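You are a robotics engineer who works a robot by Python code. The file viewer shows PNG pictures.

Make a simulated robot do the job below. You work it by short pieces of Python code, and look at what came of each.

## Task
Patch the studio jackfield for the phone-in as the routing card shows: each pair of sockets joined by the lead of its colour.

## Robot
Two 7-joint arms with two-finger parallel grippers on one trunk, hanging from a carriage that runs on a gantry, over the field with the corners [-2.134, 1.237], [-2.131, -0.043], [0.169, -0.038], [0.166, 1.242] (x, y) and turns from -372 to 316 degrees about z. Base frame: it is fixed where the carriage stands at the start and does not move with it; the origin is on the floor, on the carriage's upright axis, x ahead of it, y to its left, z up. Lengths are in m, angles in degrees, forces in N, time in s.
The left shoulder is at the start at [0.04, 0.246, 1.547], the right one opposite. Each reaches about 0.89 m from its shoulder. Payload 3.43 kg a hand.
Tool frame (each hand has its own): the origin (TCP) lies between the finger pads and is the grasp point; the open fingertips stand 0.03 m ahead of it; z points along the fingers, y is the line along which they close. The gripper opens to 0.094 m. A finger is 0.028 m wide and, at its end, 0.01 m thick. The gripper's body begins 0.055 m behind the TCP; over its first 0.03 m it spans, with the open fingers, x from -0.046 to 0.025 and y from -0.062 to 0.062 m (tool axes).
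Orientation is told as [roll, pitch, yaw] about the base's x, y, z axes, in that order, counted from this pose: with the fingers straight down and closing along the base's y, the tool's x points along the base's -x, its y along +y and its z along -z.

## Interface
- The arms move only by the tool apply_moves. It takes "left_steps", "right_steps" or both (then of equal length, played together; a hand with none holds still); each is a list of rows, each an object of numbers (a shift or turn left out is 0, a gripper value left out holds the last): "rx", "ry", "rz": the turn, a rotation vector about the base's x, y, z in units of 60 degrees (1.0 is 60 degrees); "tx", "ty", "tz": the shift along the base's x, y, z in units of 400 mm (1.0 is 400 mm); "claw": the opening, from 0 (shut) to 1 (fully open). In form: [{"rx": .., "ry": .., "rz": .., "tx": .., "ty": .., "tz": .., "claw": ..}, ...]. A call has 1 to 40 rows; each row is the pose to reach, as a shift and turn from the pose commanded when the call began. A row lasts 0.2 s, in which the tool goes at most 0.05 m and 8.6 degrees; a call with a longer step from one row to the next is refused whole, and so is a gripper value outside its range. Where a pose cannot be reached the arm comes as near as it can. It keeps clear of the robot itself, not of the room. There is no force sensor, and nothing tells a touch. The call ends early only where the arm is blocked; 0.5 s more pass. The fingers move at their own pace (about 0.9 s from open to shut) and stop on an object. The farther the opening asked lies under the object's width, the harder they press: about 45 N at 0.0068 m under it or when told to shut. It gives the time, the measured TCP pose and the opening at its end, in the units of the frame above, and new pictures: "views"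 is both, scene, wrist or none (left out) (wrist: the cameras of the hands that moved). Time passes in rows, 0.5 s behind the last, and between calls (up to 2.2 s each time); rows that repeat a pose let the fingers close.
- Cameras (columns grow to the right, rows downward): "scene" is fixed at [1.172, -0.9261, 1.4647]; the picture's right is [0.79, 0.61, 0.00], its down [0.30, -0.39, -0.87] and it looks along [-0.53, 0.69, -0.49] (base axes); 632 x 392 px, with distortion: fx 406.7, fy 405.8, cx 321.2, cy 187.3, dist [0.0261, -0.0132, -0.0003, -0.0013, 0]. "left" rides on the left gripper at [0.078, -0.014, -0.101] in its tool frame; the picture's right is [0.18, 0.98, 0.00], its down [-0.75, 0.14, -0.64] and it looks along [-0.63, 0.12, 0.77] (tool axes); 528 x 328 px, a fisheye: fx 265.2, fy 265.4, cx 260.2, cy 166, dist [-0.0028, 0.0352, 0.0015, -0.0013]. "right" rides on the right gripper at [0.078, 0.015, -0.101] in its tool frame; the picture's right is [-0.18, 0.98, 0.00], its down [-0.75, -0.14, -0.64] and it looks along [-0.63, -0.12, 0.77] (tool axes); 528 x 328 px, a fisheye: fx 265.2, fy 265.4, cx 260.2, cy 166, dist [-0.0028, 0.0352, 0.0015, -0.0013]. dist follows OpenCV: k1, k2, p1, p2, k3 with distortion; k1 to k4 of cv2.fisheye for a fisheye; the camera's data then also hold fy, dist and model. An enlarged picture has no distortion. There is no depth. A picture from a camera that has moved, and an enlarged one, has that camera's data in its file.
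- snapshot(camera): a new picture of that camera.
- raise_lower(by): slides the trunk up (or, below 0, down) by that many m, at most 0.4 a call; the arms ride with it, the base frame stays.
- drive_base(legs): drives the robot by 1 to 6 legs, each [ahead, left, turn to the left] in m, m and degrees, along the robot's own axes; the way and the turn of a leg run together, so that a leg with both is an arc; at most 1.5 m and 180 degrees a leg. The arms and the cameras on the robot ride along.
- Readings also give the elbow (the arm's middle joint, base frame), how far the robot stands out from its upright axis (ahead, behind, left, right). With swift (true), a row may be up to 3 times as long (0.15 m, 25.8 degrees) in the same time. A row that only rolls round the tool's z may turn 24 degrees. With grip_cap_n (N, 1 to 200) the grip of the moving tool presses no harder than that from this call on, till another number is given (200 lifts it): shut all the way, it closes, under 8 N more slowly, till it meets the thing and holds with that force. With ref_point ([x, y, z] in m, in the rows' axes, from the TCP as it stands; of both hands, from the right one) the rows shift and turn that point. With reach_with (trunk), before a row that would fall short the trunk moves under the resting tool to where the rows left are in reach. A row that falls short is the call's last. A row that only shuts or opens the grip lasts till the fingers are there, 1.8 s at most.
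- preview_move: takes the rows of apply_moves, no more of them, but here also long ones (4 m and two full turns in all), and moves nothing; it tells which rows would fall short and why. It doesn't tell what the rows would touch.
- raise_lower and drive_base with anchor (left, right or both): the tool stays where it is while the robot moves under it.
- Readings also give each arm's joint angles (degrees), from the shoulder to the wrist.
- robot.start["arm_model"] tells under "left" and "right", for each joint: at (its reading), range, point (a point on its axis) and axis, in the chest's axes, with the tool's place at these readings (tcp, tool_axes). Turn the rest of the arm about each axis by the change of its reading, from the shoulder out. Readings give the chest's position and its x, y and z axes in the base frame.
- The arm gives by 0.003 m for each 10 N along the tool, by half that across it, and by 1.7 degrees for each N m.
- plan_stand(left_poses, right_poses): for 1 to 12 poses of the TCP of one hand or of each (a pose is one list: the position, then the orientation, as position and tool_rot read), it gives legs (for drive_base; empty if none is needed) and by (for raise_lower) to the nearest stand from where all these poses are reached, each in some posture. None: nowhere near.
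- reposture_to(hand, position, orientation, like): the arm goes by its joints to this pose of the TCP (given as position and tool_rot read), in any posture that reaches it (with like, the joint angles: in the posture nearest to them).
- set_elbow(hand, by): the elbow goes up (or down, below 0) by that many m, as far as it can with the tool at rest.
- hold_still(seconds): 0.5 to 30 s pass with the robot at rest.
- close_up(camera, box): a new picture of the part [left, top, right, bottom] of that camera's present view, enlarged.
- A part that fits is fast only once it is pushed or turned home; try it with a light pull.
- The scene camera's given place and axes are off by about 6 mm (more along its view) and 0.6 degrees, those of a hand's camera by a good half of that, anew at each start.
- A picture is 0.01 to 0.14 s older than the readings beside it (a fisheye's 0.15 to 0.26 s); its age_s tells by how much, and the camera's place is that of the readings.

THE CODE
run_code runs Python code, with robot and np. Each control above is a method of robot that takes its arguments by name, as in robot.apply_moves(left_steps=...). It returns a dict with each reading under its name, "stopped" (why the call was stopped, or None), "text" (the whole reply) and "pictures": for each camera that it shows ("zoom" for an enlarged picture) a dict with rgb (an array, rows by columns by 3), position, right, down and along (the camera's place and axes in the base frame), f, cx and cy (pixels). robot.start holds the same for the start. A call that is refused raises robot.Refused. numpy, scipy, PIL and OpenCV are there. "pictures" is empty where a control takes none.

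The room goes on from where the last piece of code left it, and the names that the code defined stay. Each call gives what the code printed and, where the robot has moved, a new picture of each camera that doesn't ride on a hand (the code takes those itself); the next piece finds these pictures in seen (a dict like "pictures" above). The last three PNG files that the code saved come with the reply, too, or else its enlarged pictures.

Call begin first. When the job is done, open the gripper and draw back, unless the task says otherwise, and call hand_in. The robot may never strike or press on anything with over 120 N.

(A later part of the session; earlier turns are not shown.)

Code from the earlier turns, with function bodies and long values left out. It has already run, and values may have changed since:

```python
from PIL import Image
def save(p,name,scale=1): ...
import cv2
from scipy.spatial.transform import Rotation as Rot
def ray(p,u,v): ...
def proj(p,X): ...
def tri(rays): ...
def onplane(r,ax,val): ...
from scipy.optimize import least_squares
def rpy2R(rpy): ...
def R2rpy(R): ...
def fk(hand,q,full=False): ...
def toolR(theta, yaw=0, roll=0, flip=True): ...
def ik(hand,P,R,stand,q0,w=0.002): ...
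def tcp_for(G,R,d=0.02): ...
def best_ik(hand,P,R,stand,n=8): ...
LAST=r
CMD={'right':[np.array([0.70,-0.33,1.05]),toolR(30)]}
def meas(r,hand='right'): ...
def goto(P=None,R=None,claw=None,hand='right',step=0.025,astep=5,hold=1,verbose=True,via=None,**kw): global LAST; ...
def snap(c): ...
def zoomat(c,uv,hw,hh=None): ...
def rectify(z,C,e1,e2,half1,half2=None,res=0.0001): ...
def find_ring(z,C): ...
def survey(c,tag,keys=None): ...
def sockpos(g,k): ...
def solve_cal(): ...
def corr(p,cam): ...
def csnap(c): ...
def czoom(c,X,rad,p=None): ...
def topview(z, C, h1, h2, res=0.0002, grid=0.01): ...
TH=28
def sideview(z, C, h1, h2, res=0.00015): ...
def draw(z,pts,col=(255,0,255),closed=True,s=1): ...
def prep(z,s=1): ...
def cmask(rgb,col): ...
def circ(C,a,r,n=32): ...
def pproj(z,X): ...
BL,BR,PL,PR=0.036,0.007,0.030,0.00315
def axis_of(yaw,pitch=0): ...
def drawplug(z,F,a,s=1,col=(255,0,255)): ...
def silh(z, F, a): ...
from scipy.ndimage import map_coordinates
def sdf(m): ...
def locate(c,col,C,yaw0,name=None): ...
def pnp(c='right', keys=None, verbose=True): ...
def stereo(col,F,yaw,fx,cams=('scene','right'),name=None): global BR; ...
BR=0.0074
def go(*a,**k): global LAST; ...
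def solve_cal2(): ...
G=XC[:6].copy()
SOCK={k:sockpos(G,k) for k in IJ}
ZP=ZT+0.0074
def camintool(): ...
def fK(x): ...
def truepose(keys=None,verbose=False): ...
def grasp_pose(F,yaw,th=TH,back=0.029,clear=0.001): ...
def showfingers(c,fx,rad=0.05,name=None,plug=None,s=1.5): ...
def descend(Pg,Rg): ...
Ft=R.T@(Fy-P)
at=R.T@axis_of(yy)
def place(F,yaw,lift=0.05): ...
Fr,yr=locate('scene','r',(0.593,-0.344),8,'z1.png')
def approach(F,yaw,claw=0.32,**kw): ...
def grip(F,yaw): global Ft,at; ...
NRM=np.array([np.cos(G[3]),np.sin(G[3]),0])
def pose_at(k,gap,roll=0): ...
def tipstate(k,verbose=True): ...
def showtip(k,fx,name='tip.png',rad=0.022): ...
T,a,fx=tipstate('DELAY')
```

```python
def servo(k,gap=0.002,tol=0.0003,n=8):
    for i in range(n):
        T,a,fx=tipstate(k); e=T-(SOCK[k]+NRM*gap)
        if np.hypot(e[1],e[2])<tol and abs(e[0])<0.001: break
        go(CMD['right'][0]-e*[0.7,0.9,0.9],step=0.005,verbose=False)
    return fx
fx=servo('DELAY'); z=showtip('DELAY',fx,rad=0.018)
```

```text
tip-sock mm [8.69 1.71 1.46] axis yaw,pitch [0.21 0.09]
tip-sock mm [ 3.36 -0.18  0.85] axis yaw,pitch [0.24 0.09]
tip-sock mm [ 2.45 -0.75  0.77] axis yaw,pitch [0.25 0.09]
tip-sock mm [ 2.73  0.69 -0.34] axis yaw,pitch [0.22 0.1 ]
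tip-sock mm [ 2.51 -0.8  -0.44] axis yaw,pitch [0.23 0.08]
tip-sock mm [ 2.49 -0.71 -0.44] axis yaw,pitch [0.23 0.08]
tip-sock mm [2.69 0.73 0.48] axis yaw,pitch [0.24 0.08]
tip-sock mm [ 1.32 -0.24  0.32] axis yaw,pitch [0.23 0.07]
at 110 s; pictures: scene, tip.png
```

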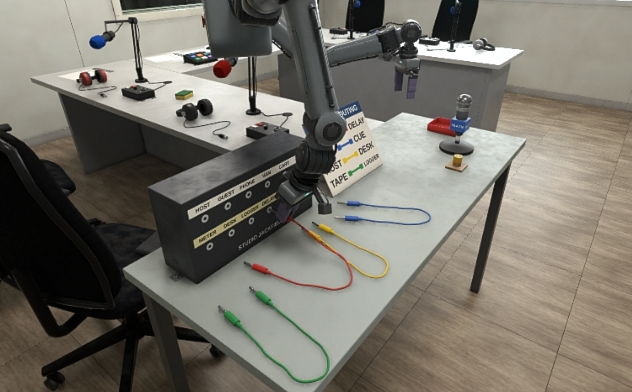

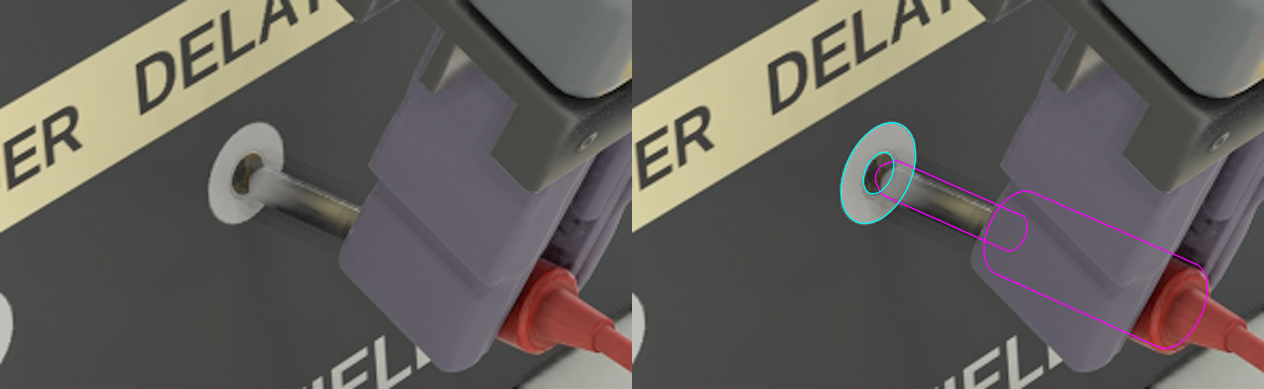

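```python
T,a,fx=tipstate('DELAY'); e=T-SOCK['DELAY']
go(CMD['right'][0]+np.array([-e[0]-0.004,-0.5*e[1],-0.5*e[2]]),step=0.002)
T,a,fx=tipstate('DELAY'); z=showtip('DELAY',fx,rad=0.018)
```

```text
tip-sock mm [ 1.31 -0.2  -0.79] axis yaw,pitch [0.24 0.1 ]
t 111.3 pos [ 0.5819 -0.3039  0.9259] err mm [-0.4  0.4  0.4] rot err [ 0.26 -0.    0.08] w 0.0132 q [ -7 109 -72 113 -25  20 -33] chest z 1.3685
tip-sock mm [-2.82  0.5  -0.25] axis yaw,pitch [0.24 0.13]
at 112 s; pictures: scene, tip.png
```

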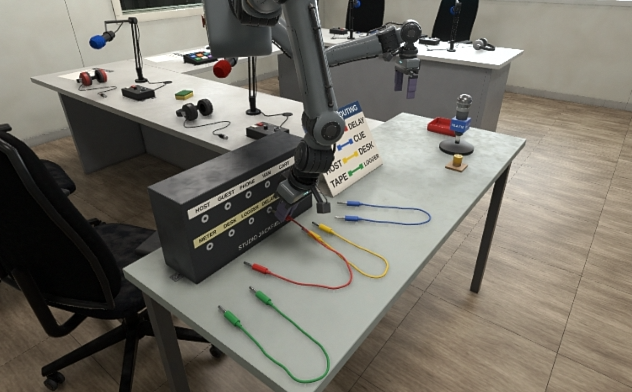

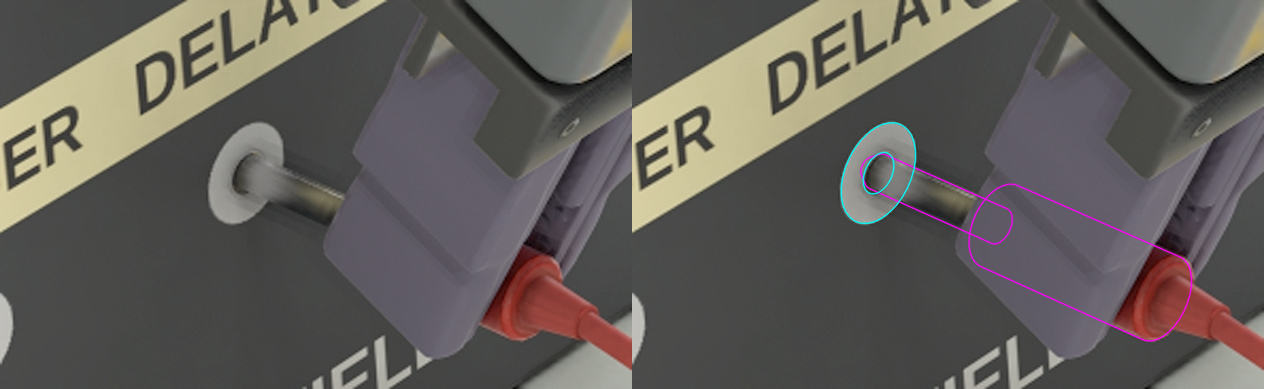

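```python
def push(k,d,lat=0.4):
    T,a,fx=tipstate(k,False); e=T-SOCK[k]
    go(CMD['right'][0]+np.array([-d,-lat*e[1],-lat*e[2]]),step=0.002,verbose=False)
    T,a,fx=tipstate(k); print('   lag mm',((fx.P-CMD['right'][0])*1000).round(1),'w',LAST['right_width'])
    return T-SOCK[k],fx
for d in (0.008,0.008,0.006):
    e,fx=push('DELAY',d)
z=showtip('DELAY',fx,rad=0.018); showfingers('right',fx,rad=0.04,plug=(fx.P+fx.R@Ft,fx.R@at),s=1.5)
```

```text
tip-sock mm [-10.64   0.02  -0.4 ] axis yaw,pitch [ 0.31 -0.  ]
   lag mm [1.8 0.6 1.5] w 0.0132
tip-sock mm [-17.48  -0.01  -0.44] axis yaw,pitch [ 0.23 -0.2 ]
   lag mm [2.9 0.5 1.5] w 0.0132
tip-sock mm [-19.6   -0.03  -0.46] axis yaw,pitch [ 0.25 -0.93]
   lag mm [6.5 0.5 2.1] w 0.0132
at 117 s; pictures: scene, tip.png, right.png
```

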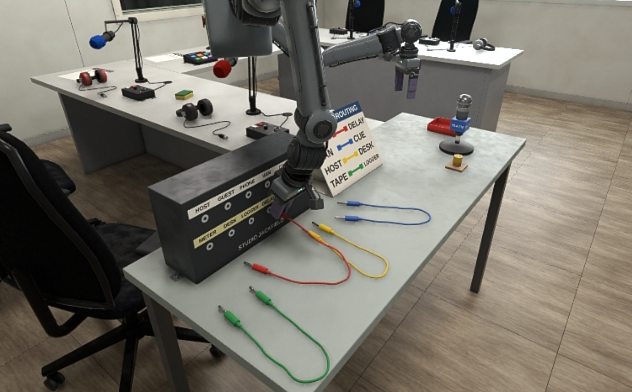

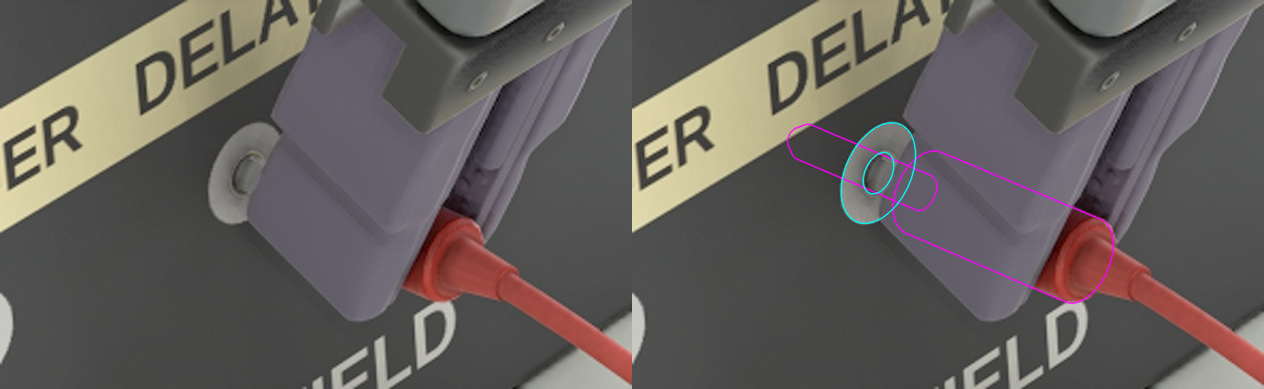

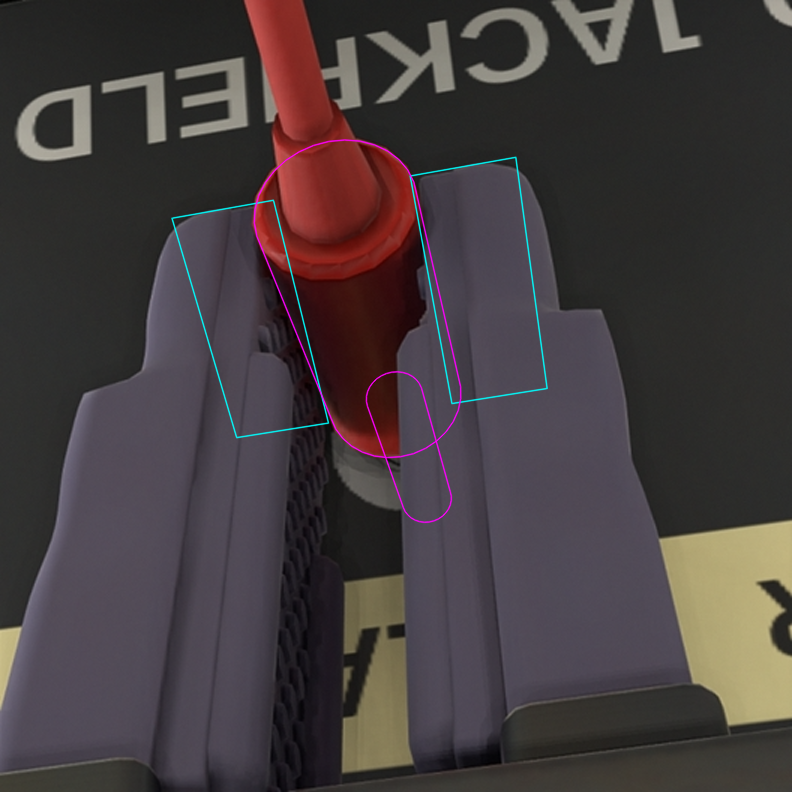

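```python
def repitch(deg,about):
    P,R=CMD['right']; Q=Rot.from_euler('y',deg,degrees=True).as_matrix(); C=P+R@about
    return C+Q@(P-C),Q@R
P,R=repitch(0.9,Ft+at*0.02)
go(P,R,step=0.002,verbose=False); T,a,fx=tipstate('DELAY'); print(((fx.P-CMD['right'][0])*1000).round(1))
e,fx=push('DELAY',0.003)
z=showtip('DELAY',fx,rad=0.018); showfingers('right',fx,rad=0.04,plug=(fx.P+fx.R@Ft,fx.R@at),s=1.5)
```

```text
tip-sock mm [-19.69  -0.04  -0.35] axis yaw,pitch [ 0.28 -0.28]
[6.3 0.6 2.3]
tip-sock mm [-20.13  -0.05  -0.37] axis yaw,pitch [ 0.33 -0.34]
   lag mm [8.8 0.6 2.2] w 0.0132
at 119 s; pictures: scene, tip.png, right.png
```

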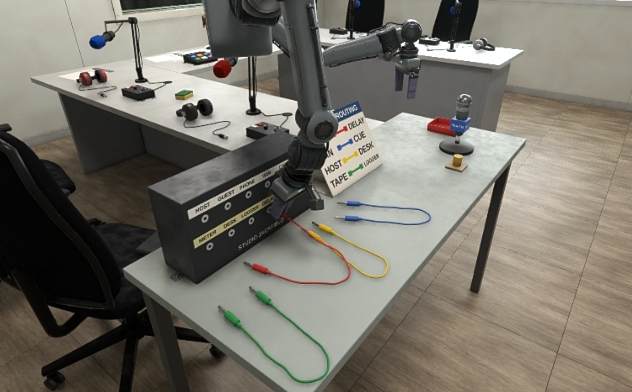

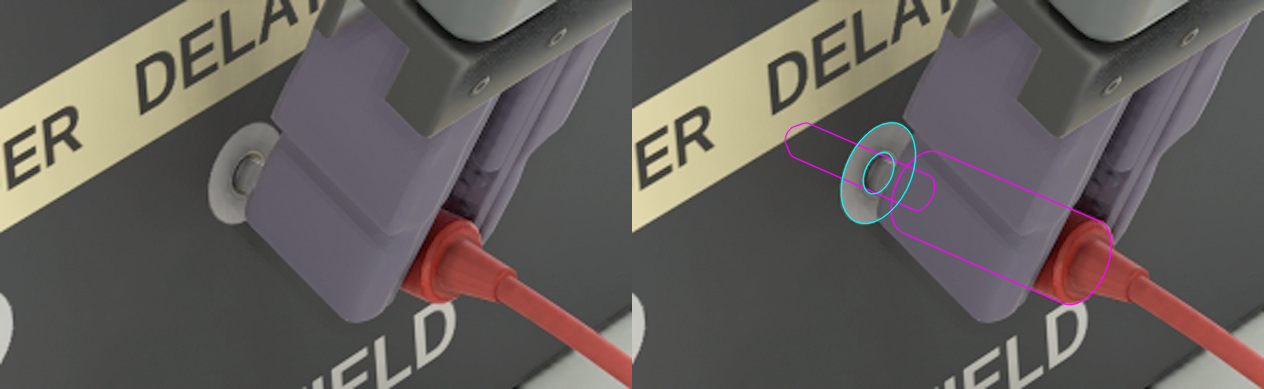

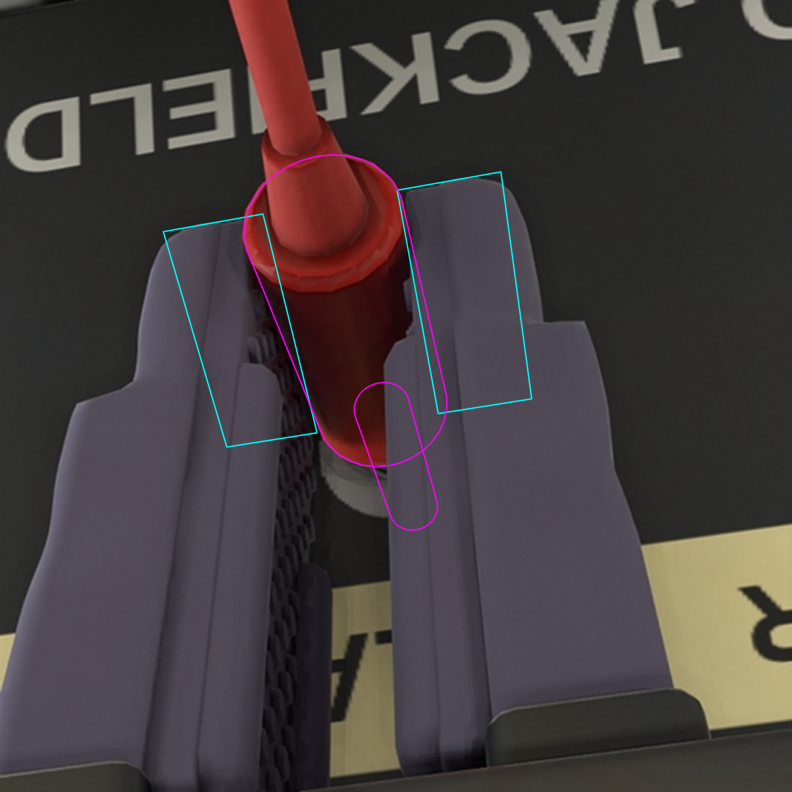

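```python
z=czoom('scene',fx.P+[0,0,0.06],0.09); z['rgb']=np.clip(255*(z['rgb']/255.)**0.7,0,255).astype(np.uint8); prep(z,2)
P,R=fx.P,fx.R
bx=[P+R@np.array(v) for v in [(-.046,-.02,-.055),(-.046,.02,-.055),(-.046,.02,-.085),(-.046,-.02,-.085)]]
print(np.array(bx)); draw(z,bx,s=2,col=(0,255,255))
Image.fromarray(z['im']).save('z1.png')
p=snap('right'); save(p,'right.png',2)
print(LAST['text'])
```

```text
[[ 0.5515 -0.2841  0.9976]
 [ 0.5517 -0.3241  0.9975]
 [ 0.5658 -0.3241  1.024 ]
 [ 0.5656 -0.2841  1.0241]]
time_s: 119.2
left_position: [0.5092, 0.4414, 1.054]
left_tool_rot: [-0.1, -0.1, 52.8]
left_width: 0.0939
left_joint angles: [39.8, -15.2, -20.2, 69.6, 4.9, -111.9, 20.5]
left_elbow: [0.2034, 0.272, 1.1366]
right_position: [0.5659, -0.3048, 0.9262]
right_tool_rot: [-0.2, -28.0, -179.6]
right_width: 0.0132
right_joint angles: [-7.0, 109.3, -73.5, 116.1, -23.2, 17.4, -32.5]
right_elbow: [0.6526, -0.3285, 1.4509]
trunk travel left (down, up): [-0.52, 0.261]
robot x, y, heading: [0.1539, -0.0259, 52.7]
stands out: [0.636, 0.094, 0.316, 0.637]
chest position: [0.1567, -0.028, 1.3671]
chest axes: [[0.6043, 0.7967, 0.0009], [-0.7967, 0.6043, -0.0012], [-0.0015, 0.0, 1.0]]
at 119 s; pictures: z1.png, right.png
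```

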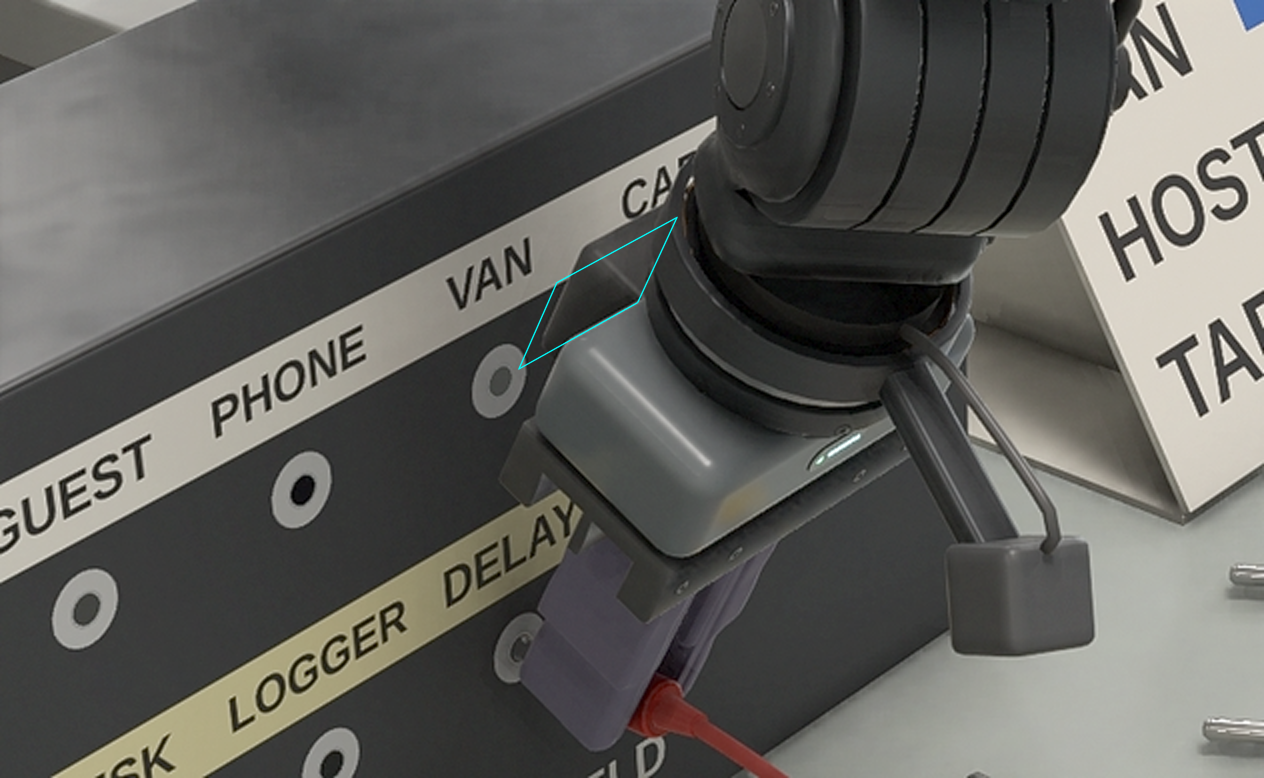

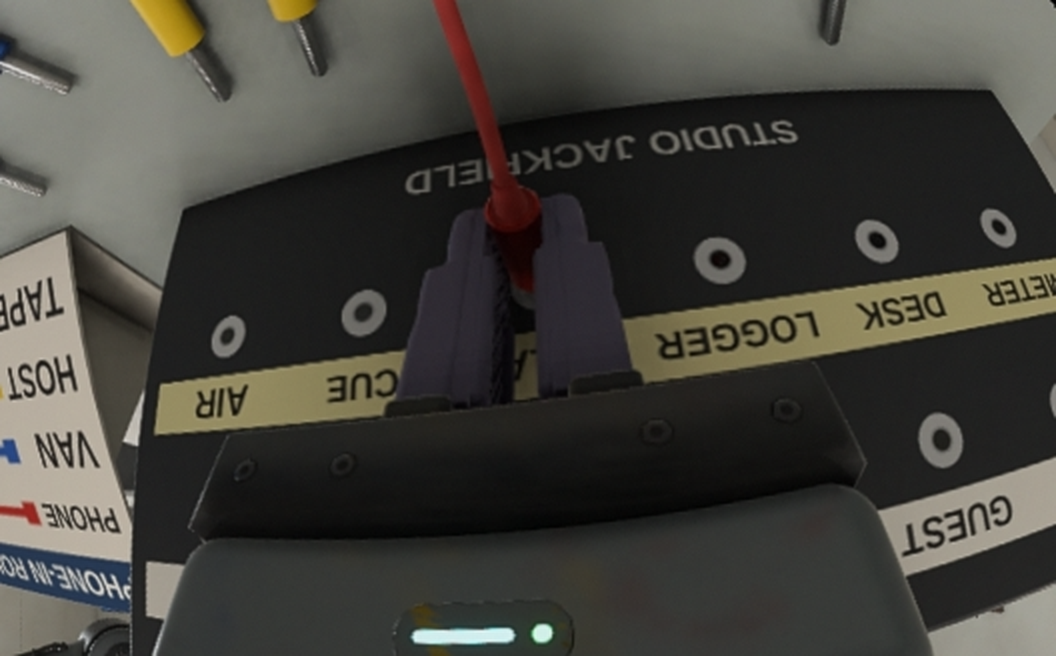

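```python
P,R=repitch(-0.6,Ft+at*0.02)
go(P+[0.003,0,0],R,step=0.002,verbose=False); T,a,fx=tipstate('DELAY'); print(((fx.P-CMD['right'][0])*1000).round(1))
for d in (-0.003,-0.002,-0.002,-0.002,-0.002):
    e,fx=push('DELAY',d,lat=0)
z=showtip('DELAY',fx,rad=0.018)
```

```text
tip-sock mm [-20.21  -0.03  -0.42] axis yaw,pitch [ 0.28 -0.75]
[5.8 0.5 2.1]
tip-sock mm [-20.21  -0.03  -0.35] axis yaw,pitch [ 0.29 -0.38]
   lag mm [3.  0.5 1.8] w 0.0132
tip-sock mm [-20.23  -0.04  -0.31] axis yaw,pitch [ 0.31 -0.21]
   lag mm [1.  0.5 1.6] w 0.0132
tip-sock mm [-20.22  -0.05  -0.25] axis yaw,pitch [0.28 0.22]
   lag mm [-0.8  0.5  1.2] w 0.0132
tip-sock mm [-19.73  -0.05  -0.22] axis yaw,pitch [0.33 0.57]
   lag mm [-2.1  0.5  0.8] w 0.0132
tip-sock mm [-16.99  -0.07  -0.2 ] axis yaw,pitch [0.25 0.42]
   lag mm [-1.5  0.6  1. ] w 0.0132
at 126 s; pictures: scene, tip.png
```

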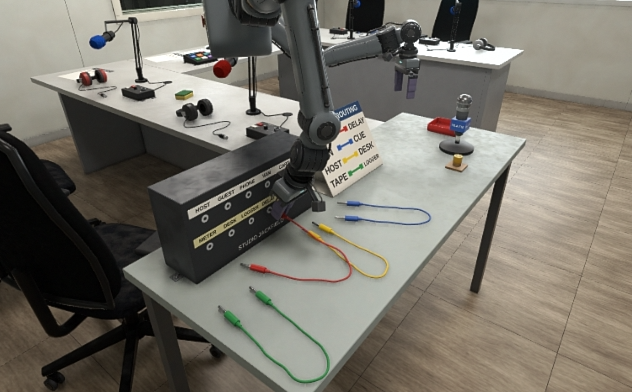

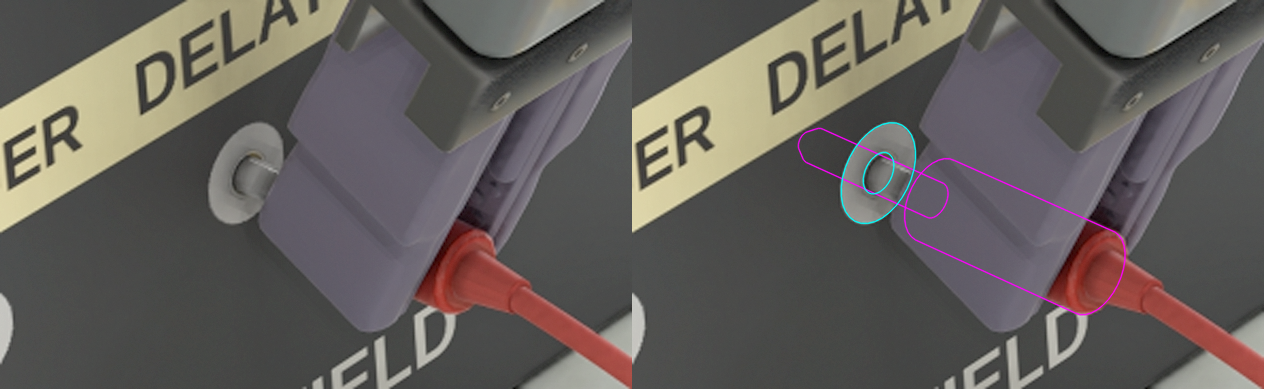

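```python
def twist(deg,dx=0):
    P,R=CMD['right']; C=P+R@(Ft+at*0.02)+LAG*[0,1,1]
    def ps(d,f): 
        Q=Rot.from_rotvec(NRM*np.radians(d)).as_matrix(); return C+Q@(P-C)-NRM*dx*f,Q@R
    go(*ps(0,1),via=[ps(deg,0.25),ps(-deg,0.75)],astep=2.5,verbose=False)
e,fx=push('DELAY',0.005,lat=0)
P,R=repitch(0.5,Ft+at*0.02); go(P,R,verbose=False)
e,fx=push('DELAY',0.005,lat=0)
LAG=np.zeros(3)
twist(5)
T,a,fx=tipstate('DELAY'); print(((fx.P-CMD['right'][0])*1000).round(1))
z=showtip('DELAY',fx,rad=0.018)
```

```text
tip-sock mm [-17.01  -0.06  -0.29] axis yaw,pitch [0.22 0.05]
   lag mm [3.4 0.5 1.3] w 0.0132
tip-sock mm [-18.97  -0.06  -0.26] axis yaw,pitch [ 0.14 -0.01]
   lag mm [6.1 0.4 1.9] w 0.0132
tip-sock mm [-19.85  -0.04  -0.26] axis yaw,pitch [0.06 0.01]
[5.3 0.4 1.9]
at 132 s; pictures: scene, tip.png
```

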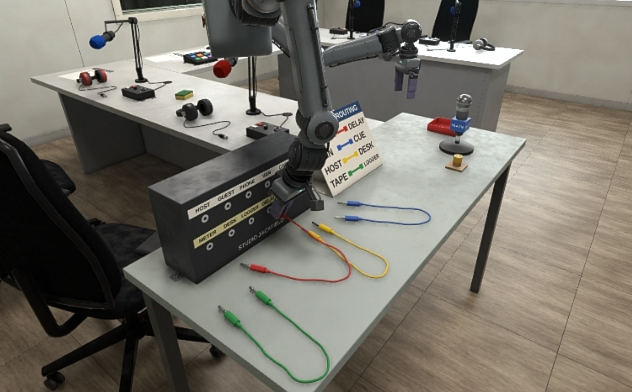

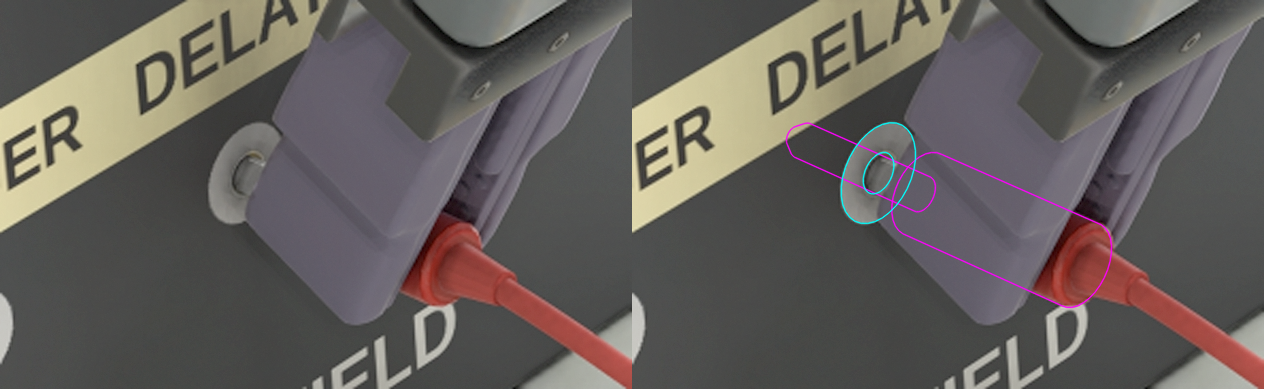

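```python
for i in range(2):
    twist(5,0.003)
    T,a,fx=tipstate('DELAY'); lag=fx.P-CMD['right'][0]; print((lag*1000).round(1),LAST['chest axes'][2])
    if lag[0]>0.0095: break
z=showtip('DELAY',fx,rad=0.018); showfingers('right',fx,rad=0.04,plug=(fx.P+fx.R@Ft,fx.R@at),s=1.5)
```

```text
tip-sock mm [-20.55  -0.07  -0.28] axis yaw,pitch [ 0.36 -0.13]
[7.5 0.6 2. ] [-0.0015, 0.0, 1.0]
tip-sock mm [-23.96  -0.09  -0.25] axis yaw,pitch [ 0.03 -0.23]
[7.1 0.4 2.2] [-0.001, -0.0002, 1.0]
at 137 s; pictures: scene, tip.png, right.png
```

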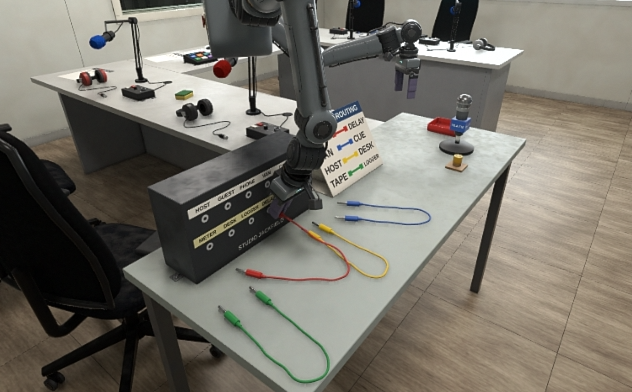

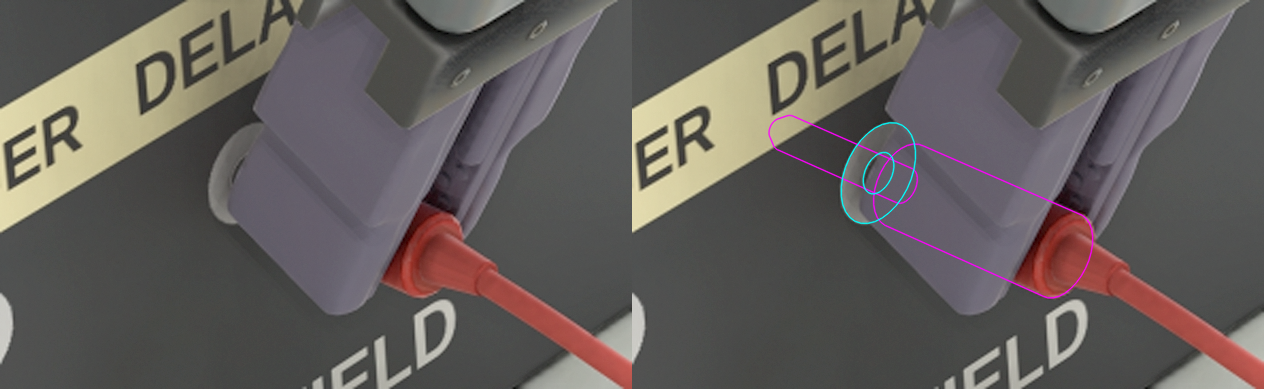

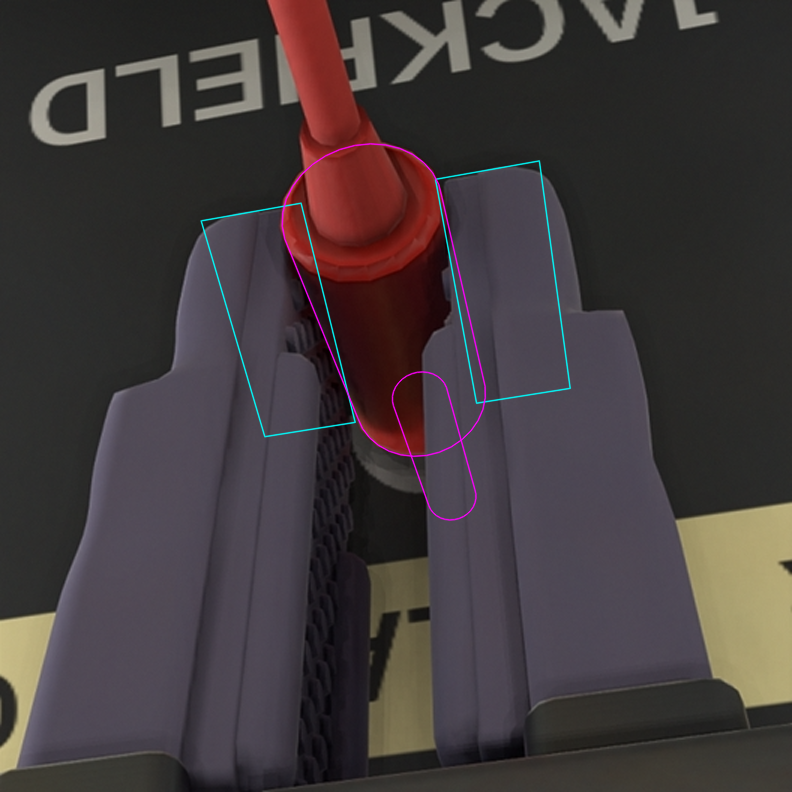

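```python
for i in range(3):
    e,fx=push('DELAY',0.003,lat=0)
    lag=fx.P-CMD['right'][0]
    if lag[0]>0.0105: break
z=showtip('DELAY',fx,rad=0.018); showfingers('right',fx,rad=0.04,plug=(fx.P+fx.R@Ft,fx.R@at),s=1.5)
```

```text
tip-sock mm [-25.78  -0.08  -0.26] axis yaw,pitch [ 0.22 -0.22]
   lag mm [8.3 0.6 2.1] w 0.0132
tip-sock mm [-28.58  -0.09  -0.24] axis yaw,pitch [ 0.17 -0.19]
   lag mm [8.5 0.5 2.1] w 0.0132
tip-sock mm [-30.63  -0.1   -0.31] axis yaw,pitch [ 0.27 -0.35]
   lag mm [9.3 0.6 2.2] w 0.0132
at 141 s; pictures: scene, tip.png, right.png
```

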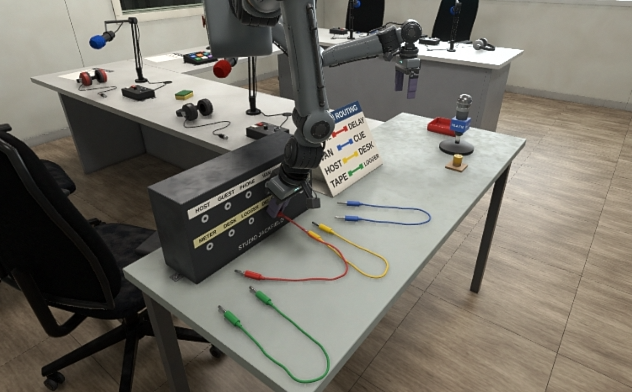

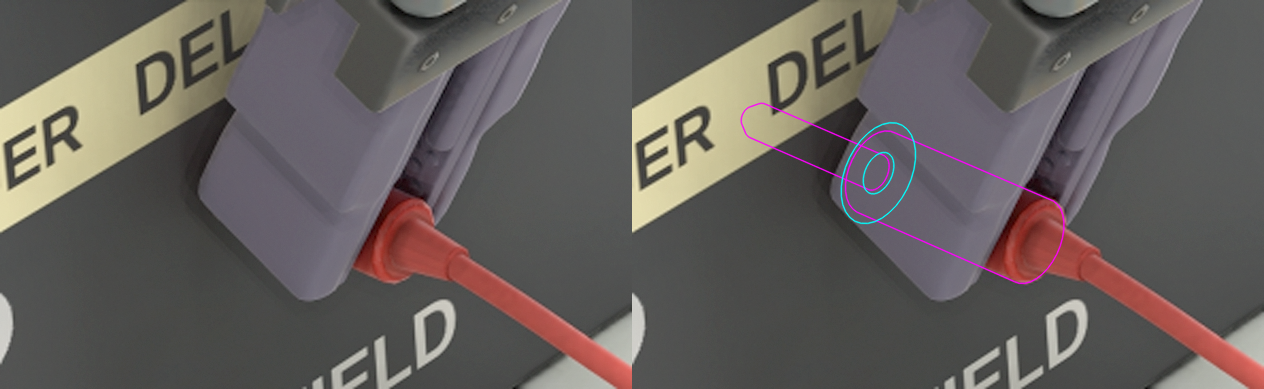

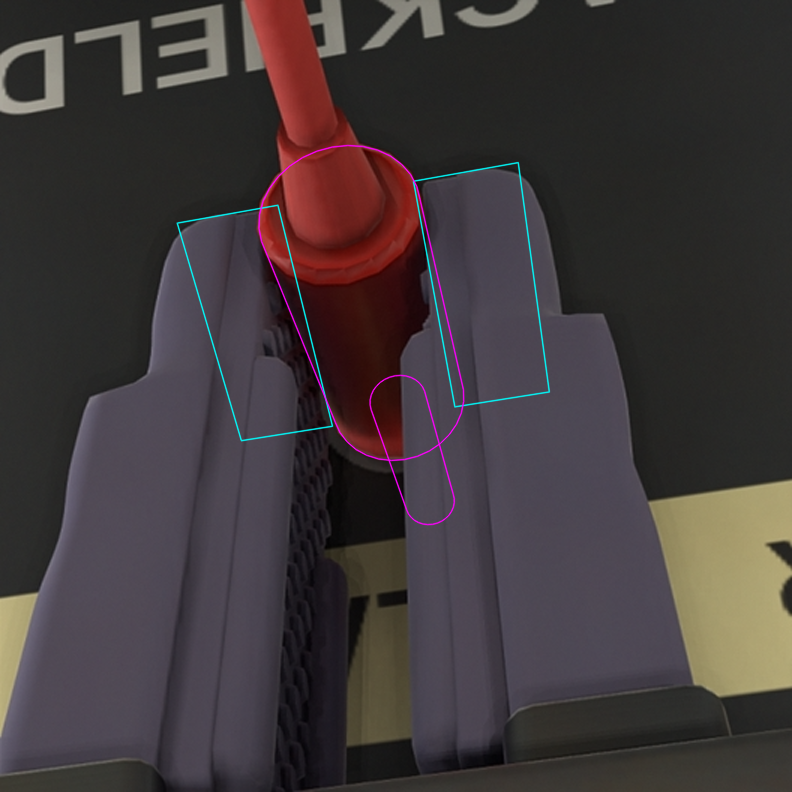

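```python
e,fx=push('DELAY',0.002,lat=0)
def release(k,fx,up=0.06,claw=0.30):
    lag=fx.P-CMD['right'][0]
    go(CMD['right'][0]+np.array([max(0,lag[0]-0.0015),0,0]),step=0.003,verbose=False)
    T,a,fx=tipstate(k)
    go(claw=claw,hold=1,verbose=False)
    P,R=CMD['right']; go(P-R[:,2]*0.03,step=0.012,verbose=False)
    go(CMD['right'][0]+[0.03,0,up],step=0.02)
def seat(k,name='seat.png'):
    z=czoom('scene',SOCK[k]+NRM*0.015,0.018); z['rgb']=np.clip(255*(z['rgb']/255.)**0.7,0,255).astype(np.uint8); prep(z)
    raw=z['im'].copy(); drawplug(z,SOCK[k],-NRM); Image.fromarray(np.hstack([raw,z['im']])).save(name)
release('DELAY',fx); seat('DELAY')
save(zoomat('scene',(300,270),130,110),'z2.png',1.6)
```

```text
tip-sock mm [-30.64  -0.04  -0.35] axis yaw,pitch [ 0.24 -0.54]
   lag mm [11.2  0.6  2.4] w 0.0132
tip-sock mm [-30.61  -0.06  -0.14] axis yaw,pitch [0.16 0.35]
t 148.2 pos [ 0.6001 -0.3039  1.0124] err mm [1.1 0.6 0.9] rot err [-0.    0.2   0.02] w 0.0283 q [ -5 123 -71 120 -26  29 -32] chest z 1.3681
at 149 s; pictures: scene, seat.png, z2.png
```

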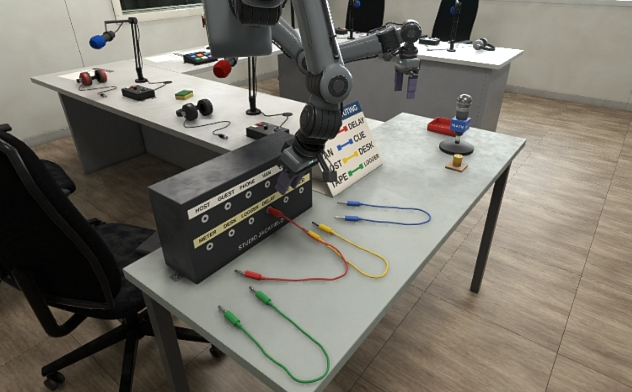

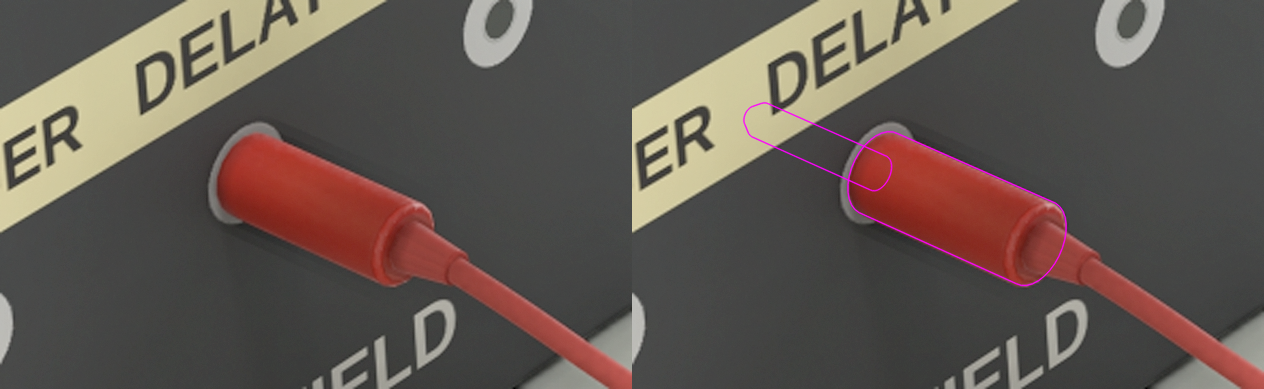

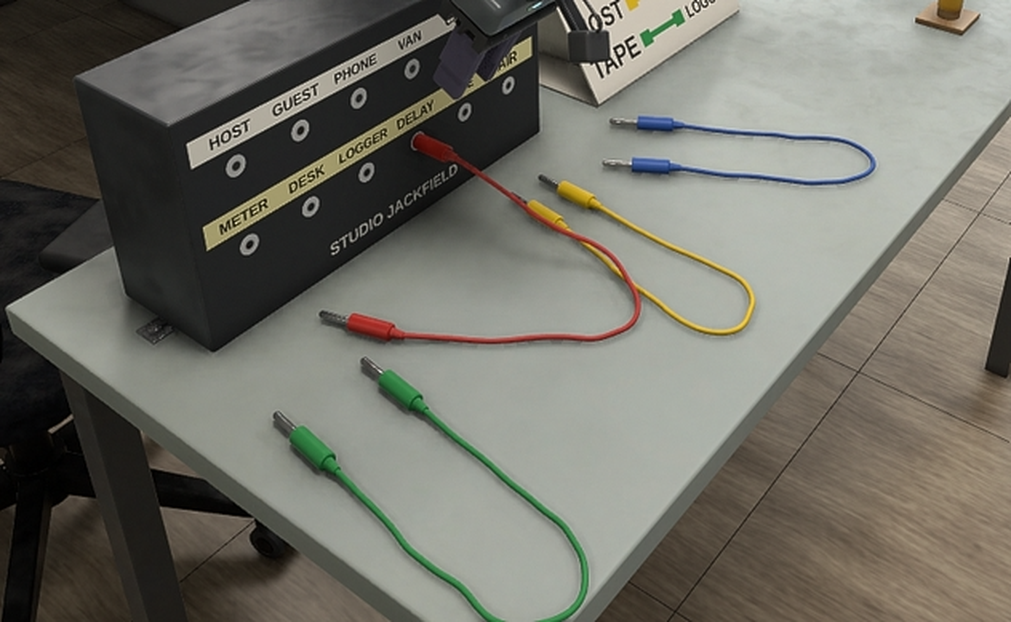

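```python
Fg,yg=locate('scene','g',(0.676,-0.487),-7,'z1.png')
locate('scene','r',(0.61,-0.45),20)
go([0.70,-0.46,1.0],toolR(TH))
fx=approach(Fg,yg)
```

```text
scene g centre [ 675.6 -487.7] yaw -6.7 front [ 0.6577 -0.4856  0.8291] res 0.23
scene r centre [ 606.6 -451.6] yaw 17.1 front [ 0.5894 -0.4569  0.8291] res 0.22
t 150.9 pos [ 0.6983 -0.4602  0.9987] err mm [-1.7 -0.2 -1.3] rot err [ 0.09 -0.1   0.05] w 0.0283 q [-11 113 -81  84 -21  50 -47] chest z 1.3681
t 152.9 pos [ 0.7007 -0.4892  0.905 ] err mm [ 1.6  0.1 -0.3] rot err [-0.26  0.03 -0.05] w 0.03 q [-10  95 -83  66 -18  52 -43] chest z 1.3681
true-goal [0.5 1.2 8.3] true-cmd [0.5 1.2 2.3]
true-goal [-0.7 -0.9 -0.7] true-cmd [-0.3  0.   1.6]
at 156 s; pictures: scene, z1.png, scene.png, right.png
```

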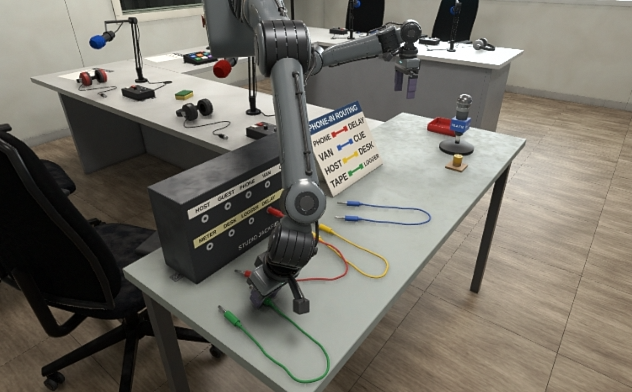

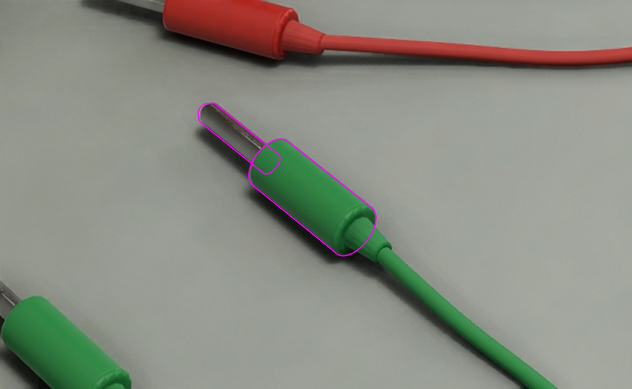

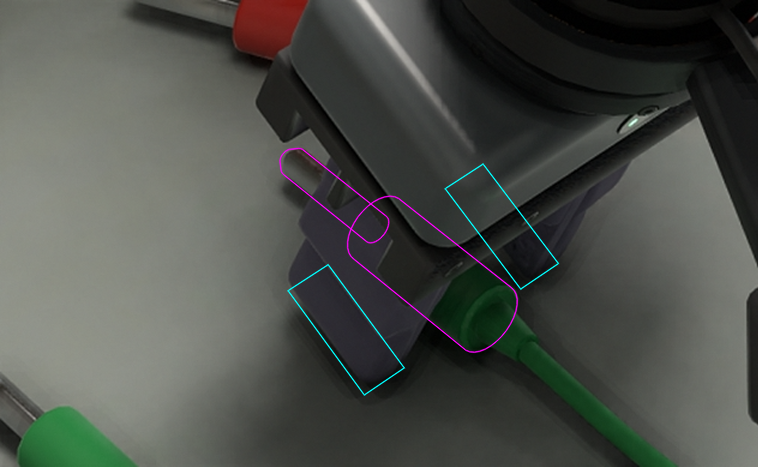

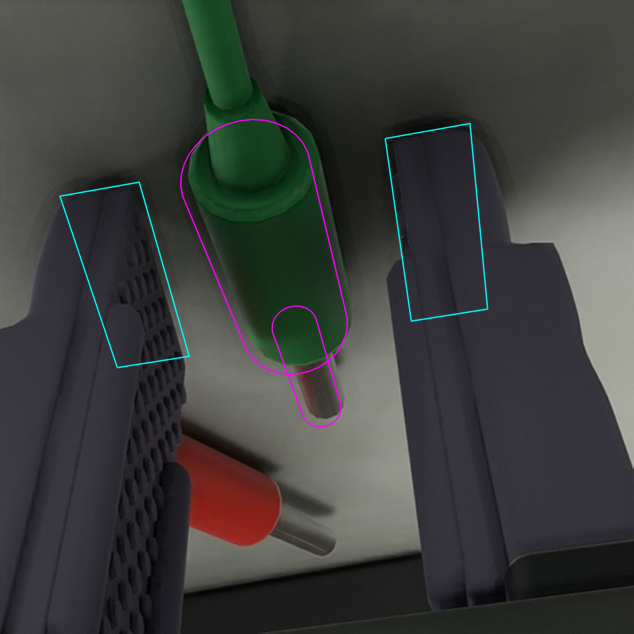

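```python
def rimpts(z,F,a,ts,rear=True):
    v=F-a*BL/2-z['position']; n=np.cross(a,v); n/=np.linalg.norm(n); m=np.cross(n,a)
    if m@v>0: m=-m
    t=np.radians(ts)[:,None]
    if rear: return F-a*(BL-0.0006)+BR*0.985*(np.sin(t)*n-np.cos(t)*m)
    return F-a*0.0003+BR*0.985*(np.sin(t)*n+np.cos(t)*m)
def refit(col,fx,apply=True):
    global Ft,at
    F0=fx.P+fx.R@Ft; a0=fx.R@at; V=[]
    for c in ('right','scene'):
        z=czoom(c,F0-a0*BL*0.6,0.025 if c=='right' else 0.018)
        if c=='right': z=fx(z)
        m=cv2.morphologyEx(cmask(z['rgb'],col),cv2.MORPH_CLOSE,np.ones((5,5),np.uint8))
        V.append((c,z,sdf(m)*np.linalg.norm(F0-z['position'])/z['f']*1000))
    up=np.cross(at,[0,1,0]); up*=-np.sign(up[2])
    def mk(x):
        at2=at+up*np.radians(x[3]); at2/=np.linalg.norm(at2)
        return Ft-at*0.027+at2*0.027+(at*x[0]+np.array([0,1,0])*x[1]+up*x[2])/1000,at2
    def f(x):
        F2,a2=mk(x); F=fx.P+fx.R@F2; a=fx.R@a2; res=[]
        for c,z,D in V:
            if c=='right': pts=np.r_[rimpts(z,F,a,np.array([-90,-80,-70,-60,-50,50,60,70,80,90.])),rimpts(z,F,a,FRONT_T,False)]
            else: pts=rimpts(z,F,a,np.array([-90,-82,-75,-68,68,75,82,90.]))
            uv=pproj(z,pts); res+=list(map_coordinates(D,[uv[:,1],uv[:,0]],order=1,mode='nearest')/0.2)
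        return np.r_[res,x[0]/1.5,x[1]/0.3,x[2]/1.5,x[3]/0.4]
    s=least_squares(f,np.zeros(4),loss='soft_l1',diff_step=None,x_scale=1,jac=lambda x:np.array([(f(x+d*0.1)-f(x-d*0.1))/0.2 for d in np.eye(4)]).T)
    print('refit fwd,side,up mm, pitch',s.x.round(2),'res',(s.fun[:-4]*0.2).round(1))
    if apply: Ft,at=mk(s.x)
z=fx(czoom('right',Fg,0.03)); print(pproj(z,rimpts(z,Fg,axis_of(yg),np.array([-40.,0,40]),False)))
grip(Fg,yg)
go(CMD['right'][0]+[0,0,0.05],step=0.015)
P,R=pose_at('LOGGER',0.05); go(P+[0,-0.02,0.01],R,step=0.015)
go(*pose_at('LOGGER',0.008),step=0.015)
T,a,fx=tipstate('LOGGER'); z=showtip('LOGGER',fx,rad=0.018); showfingers('right',fx,rad=0.04,plug=(fx.P+fx.R@Ft,a),s=1.5)
```

```text
[[236.6109 324.4171]
 [279.2635 324.2232]
 [313.8879 298.9632]]
t 157.6 pos [ 0.6886 -0.4904  0.8534] err mm [-0.2 -0.2  0.4] rot err [-0.09  0.01 -0.05] w 0.0129 q [-10  87 -82  58 -21  51 -45] chest z 1.3681
in hand [-0.0154 -0.001   0.0369] [-0.8831 -0.0006  0.4692]
t 159.4 pos [ 0.689  -0.4902  0.9049] err mm [ 0.2 -0.   1.9] rot err [-0.08  0.11 -0.05] w 0.0129 q [-12  96 -84  68 -14  51 -40] chest z 1.3681
t 162.2 pos [ 0.6353 -0.3871  0.9364] err mm [ 0.   0.6 -0.6] rot err [ 0.18 -0.08  0.23] w 0.0129 q [-10 110 -76  99 -20  33 -40] chest z 1.3681
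t 163.9 pos [ 0.594  -0.3687  0.9265] err mm [ 0.7 -0.9 -0.5] rot err [ 0.09 -0.08  0.17] w 0.0129 q [-10 110 -78 107 -18  26 -38] chest z 1.3681
tip-sock mm [8.68 1.06 2.23] axis yaw,pitch [0.32 0.06]
at 165 s; pictures: scene, tip.png, right.png
```

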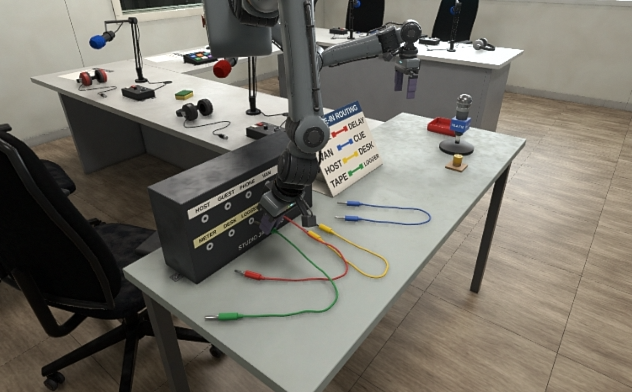

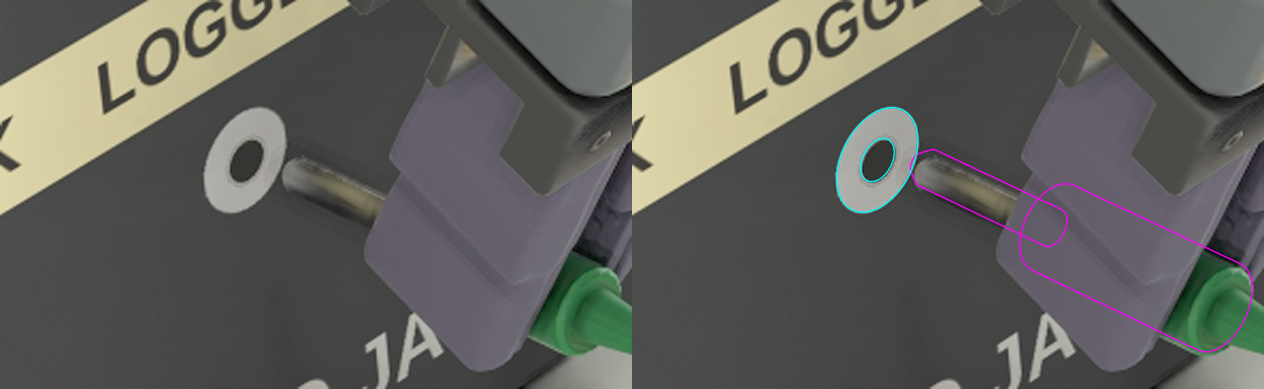

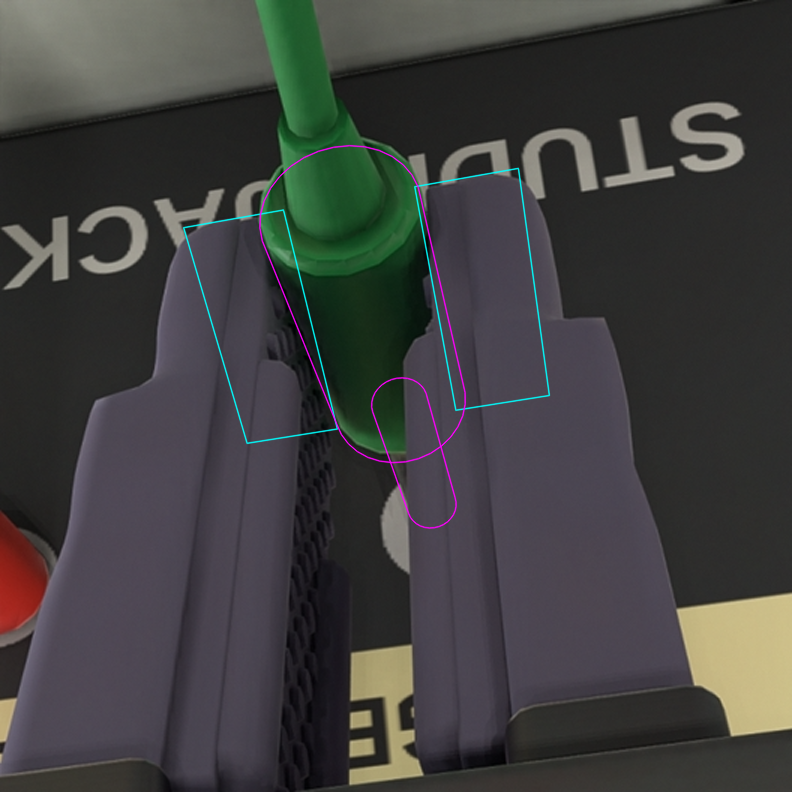

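```python
FRONT_T=np.array([-55,-45,-35,-25,-15.])
refit('g',fx)
def servo(k,gap=0.002,tol=0.0006,n=6):
    for i in range(n+1):
        T,a,fx=tipstate(k); e=T-(SOCK[k]+NRM*gap)
        if (np.hypot(e[1],e[2])<tol and abs(e[0])<0.0015) or i==n: break
        gl=0.9 if i==0 else 0.55
        go(CMD['right'][0]-e*[0.8,gl,gl],step=0.005,verbose=False)
    return fx
fx=servo('LOGGER',gap=0.004); z=showtip('LOGGER',fx,rad=0.018); showfingers('right',fx,rad=0.04,plug=(fx.P+fx.R@Ft,fx.R@at),s=1.5)
```

```text
refit fwd,side,up mm, pitch [-0.04 -0.06 -1.19  0.26] res [-0.2 -0.2  0.  -0.2  0.  -0.2  0.1 -0.1 -0.1 -0.1 -0.   0.  -0.1  0.1 -0.1  0.4  0.2  0.2 -0.2  0.3  0.3  0.  -0. ]
tip-sock mm [8.72 1.12 1.3 ] axis yaw,pitch [0.32 0.31]
tip-sock mm [ 5.37  0.42 -0.43] axis yaw,pitch [0.32 0.31]
at 166 s; pictures: scene, tip.png, right.png
```

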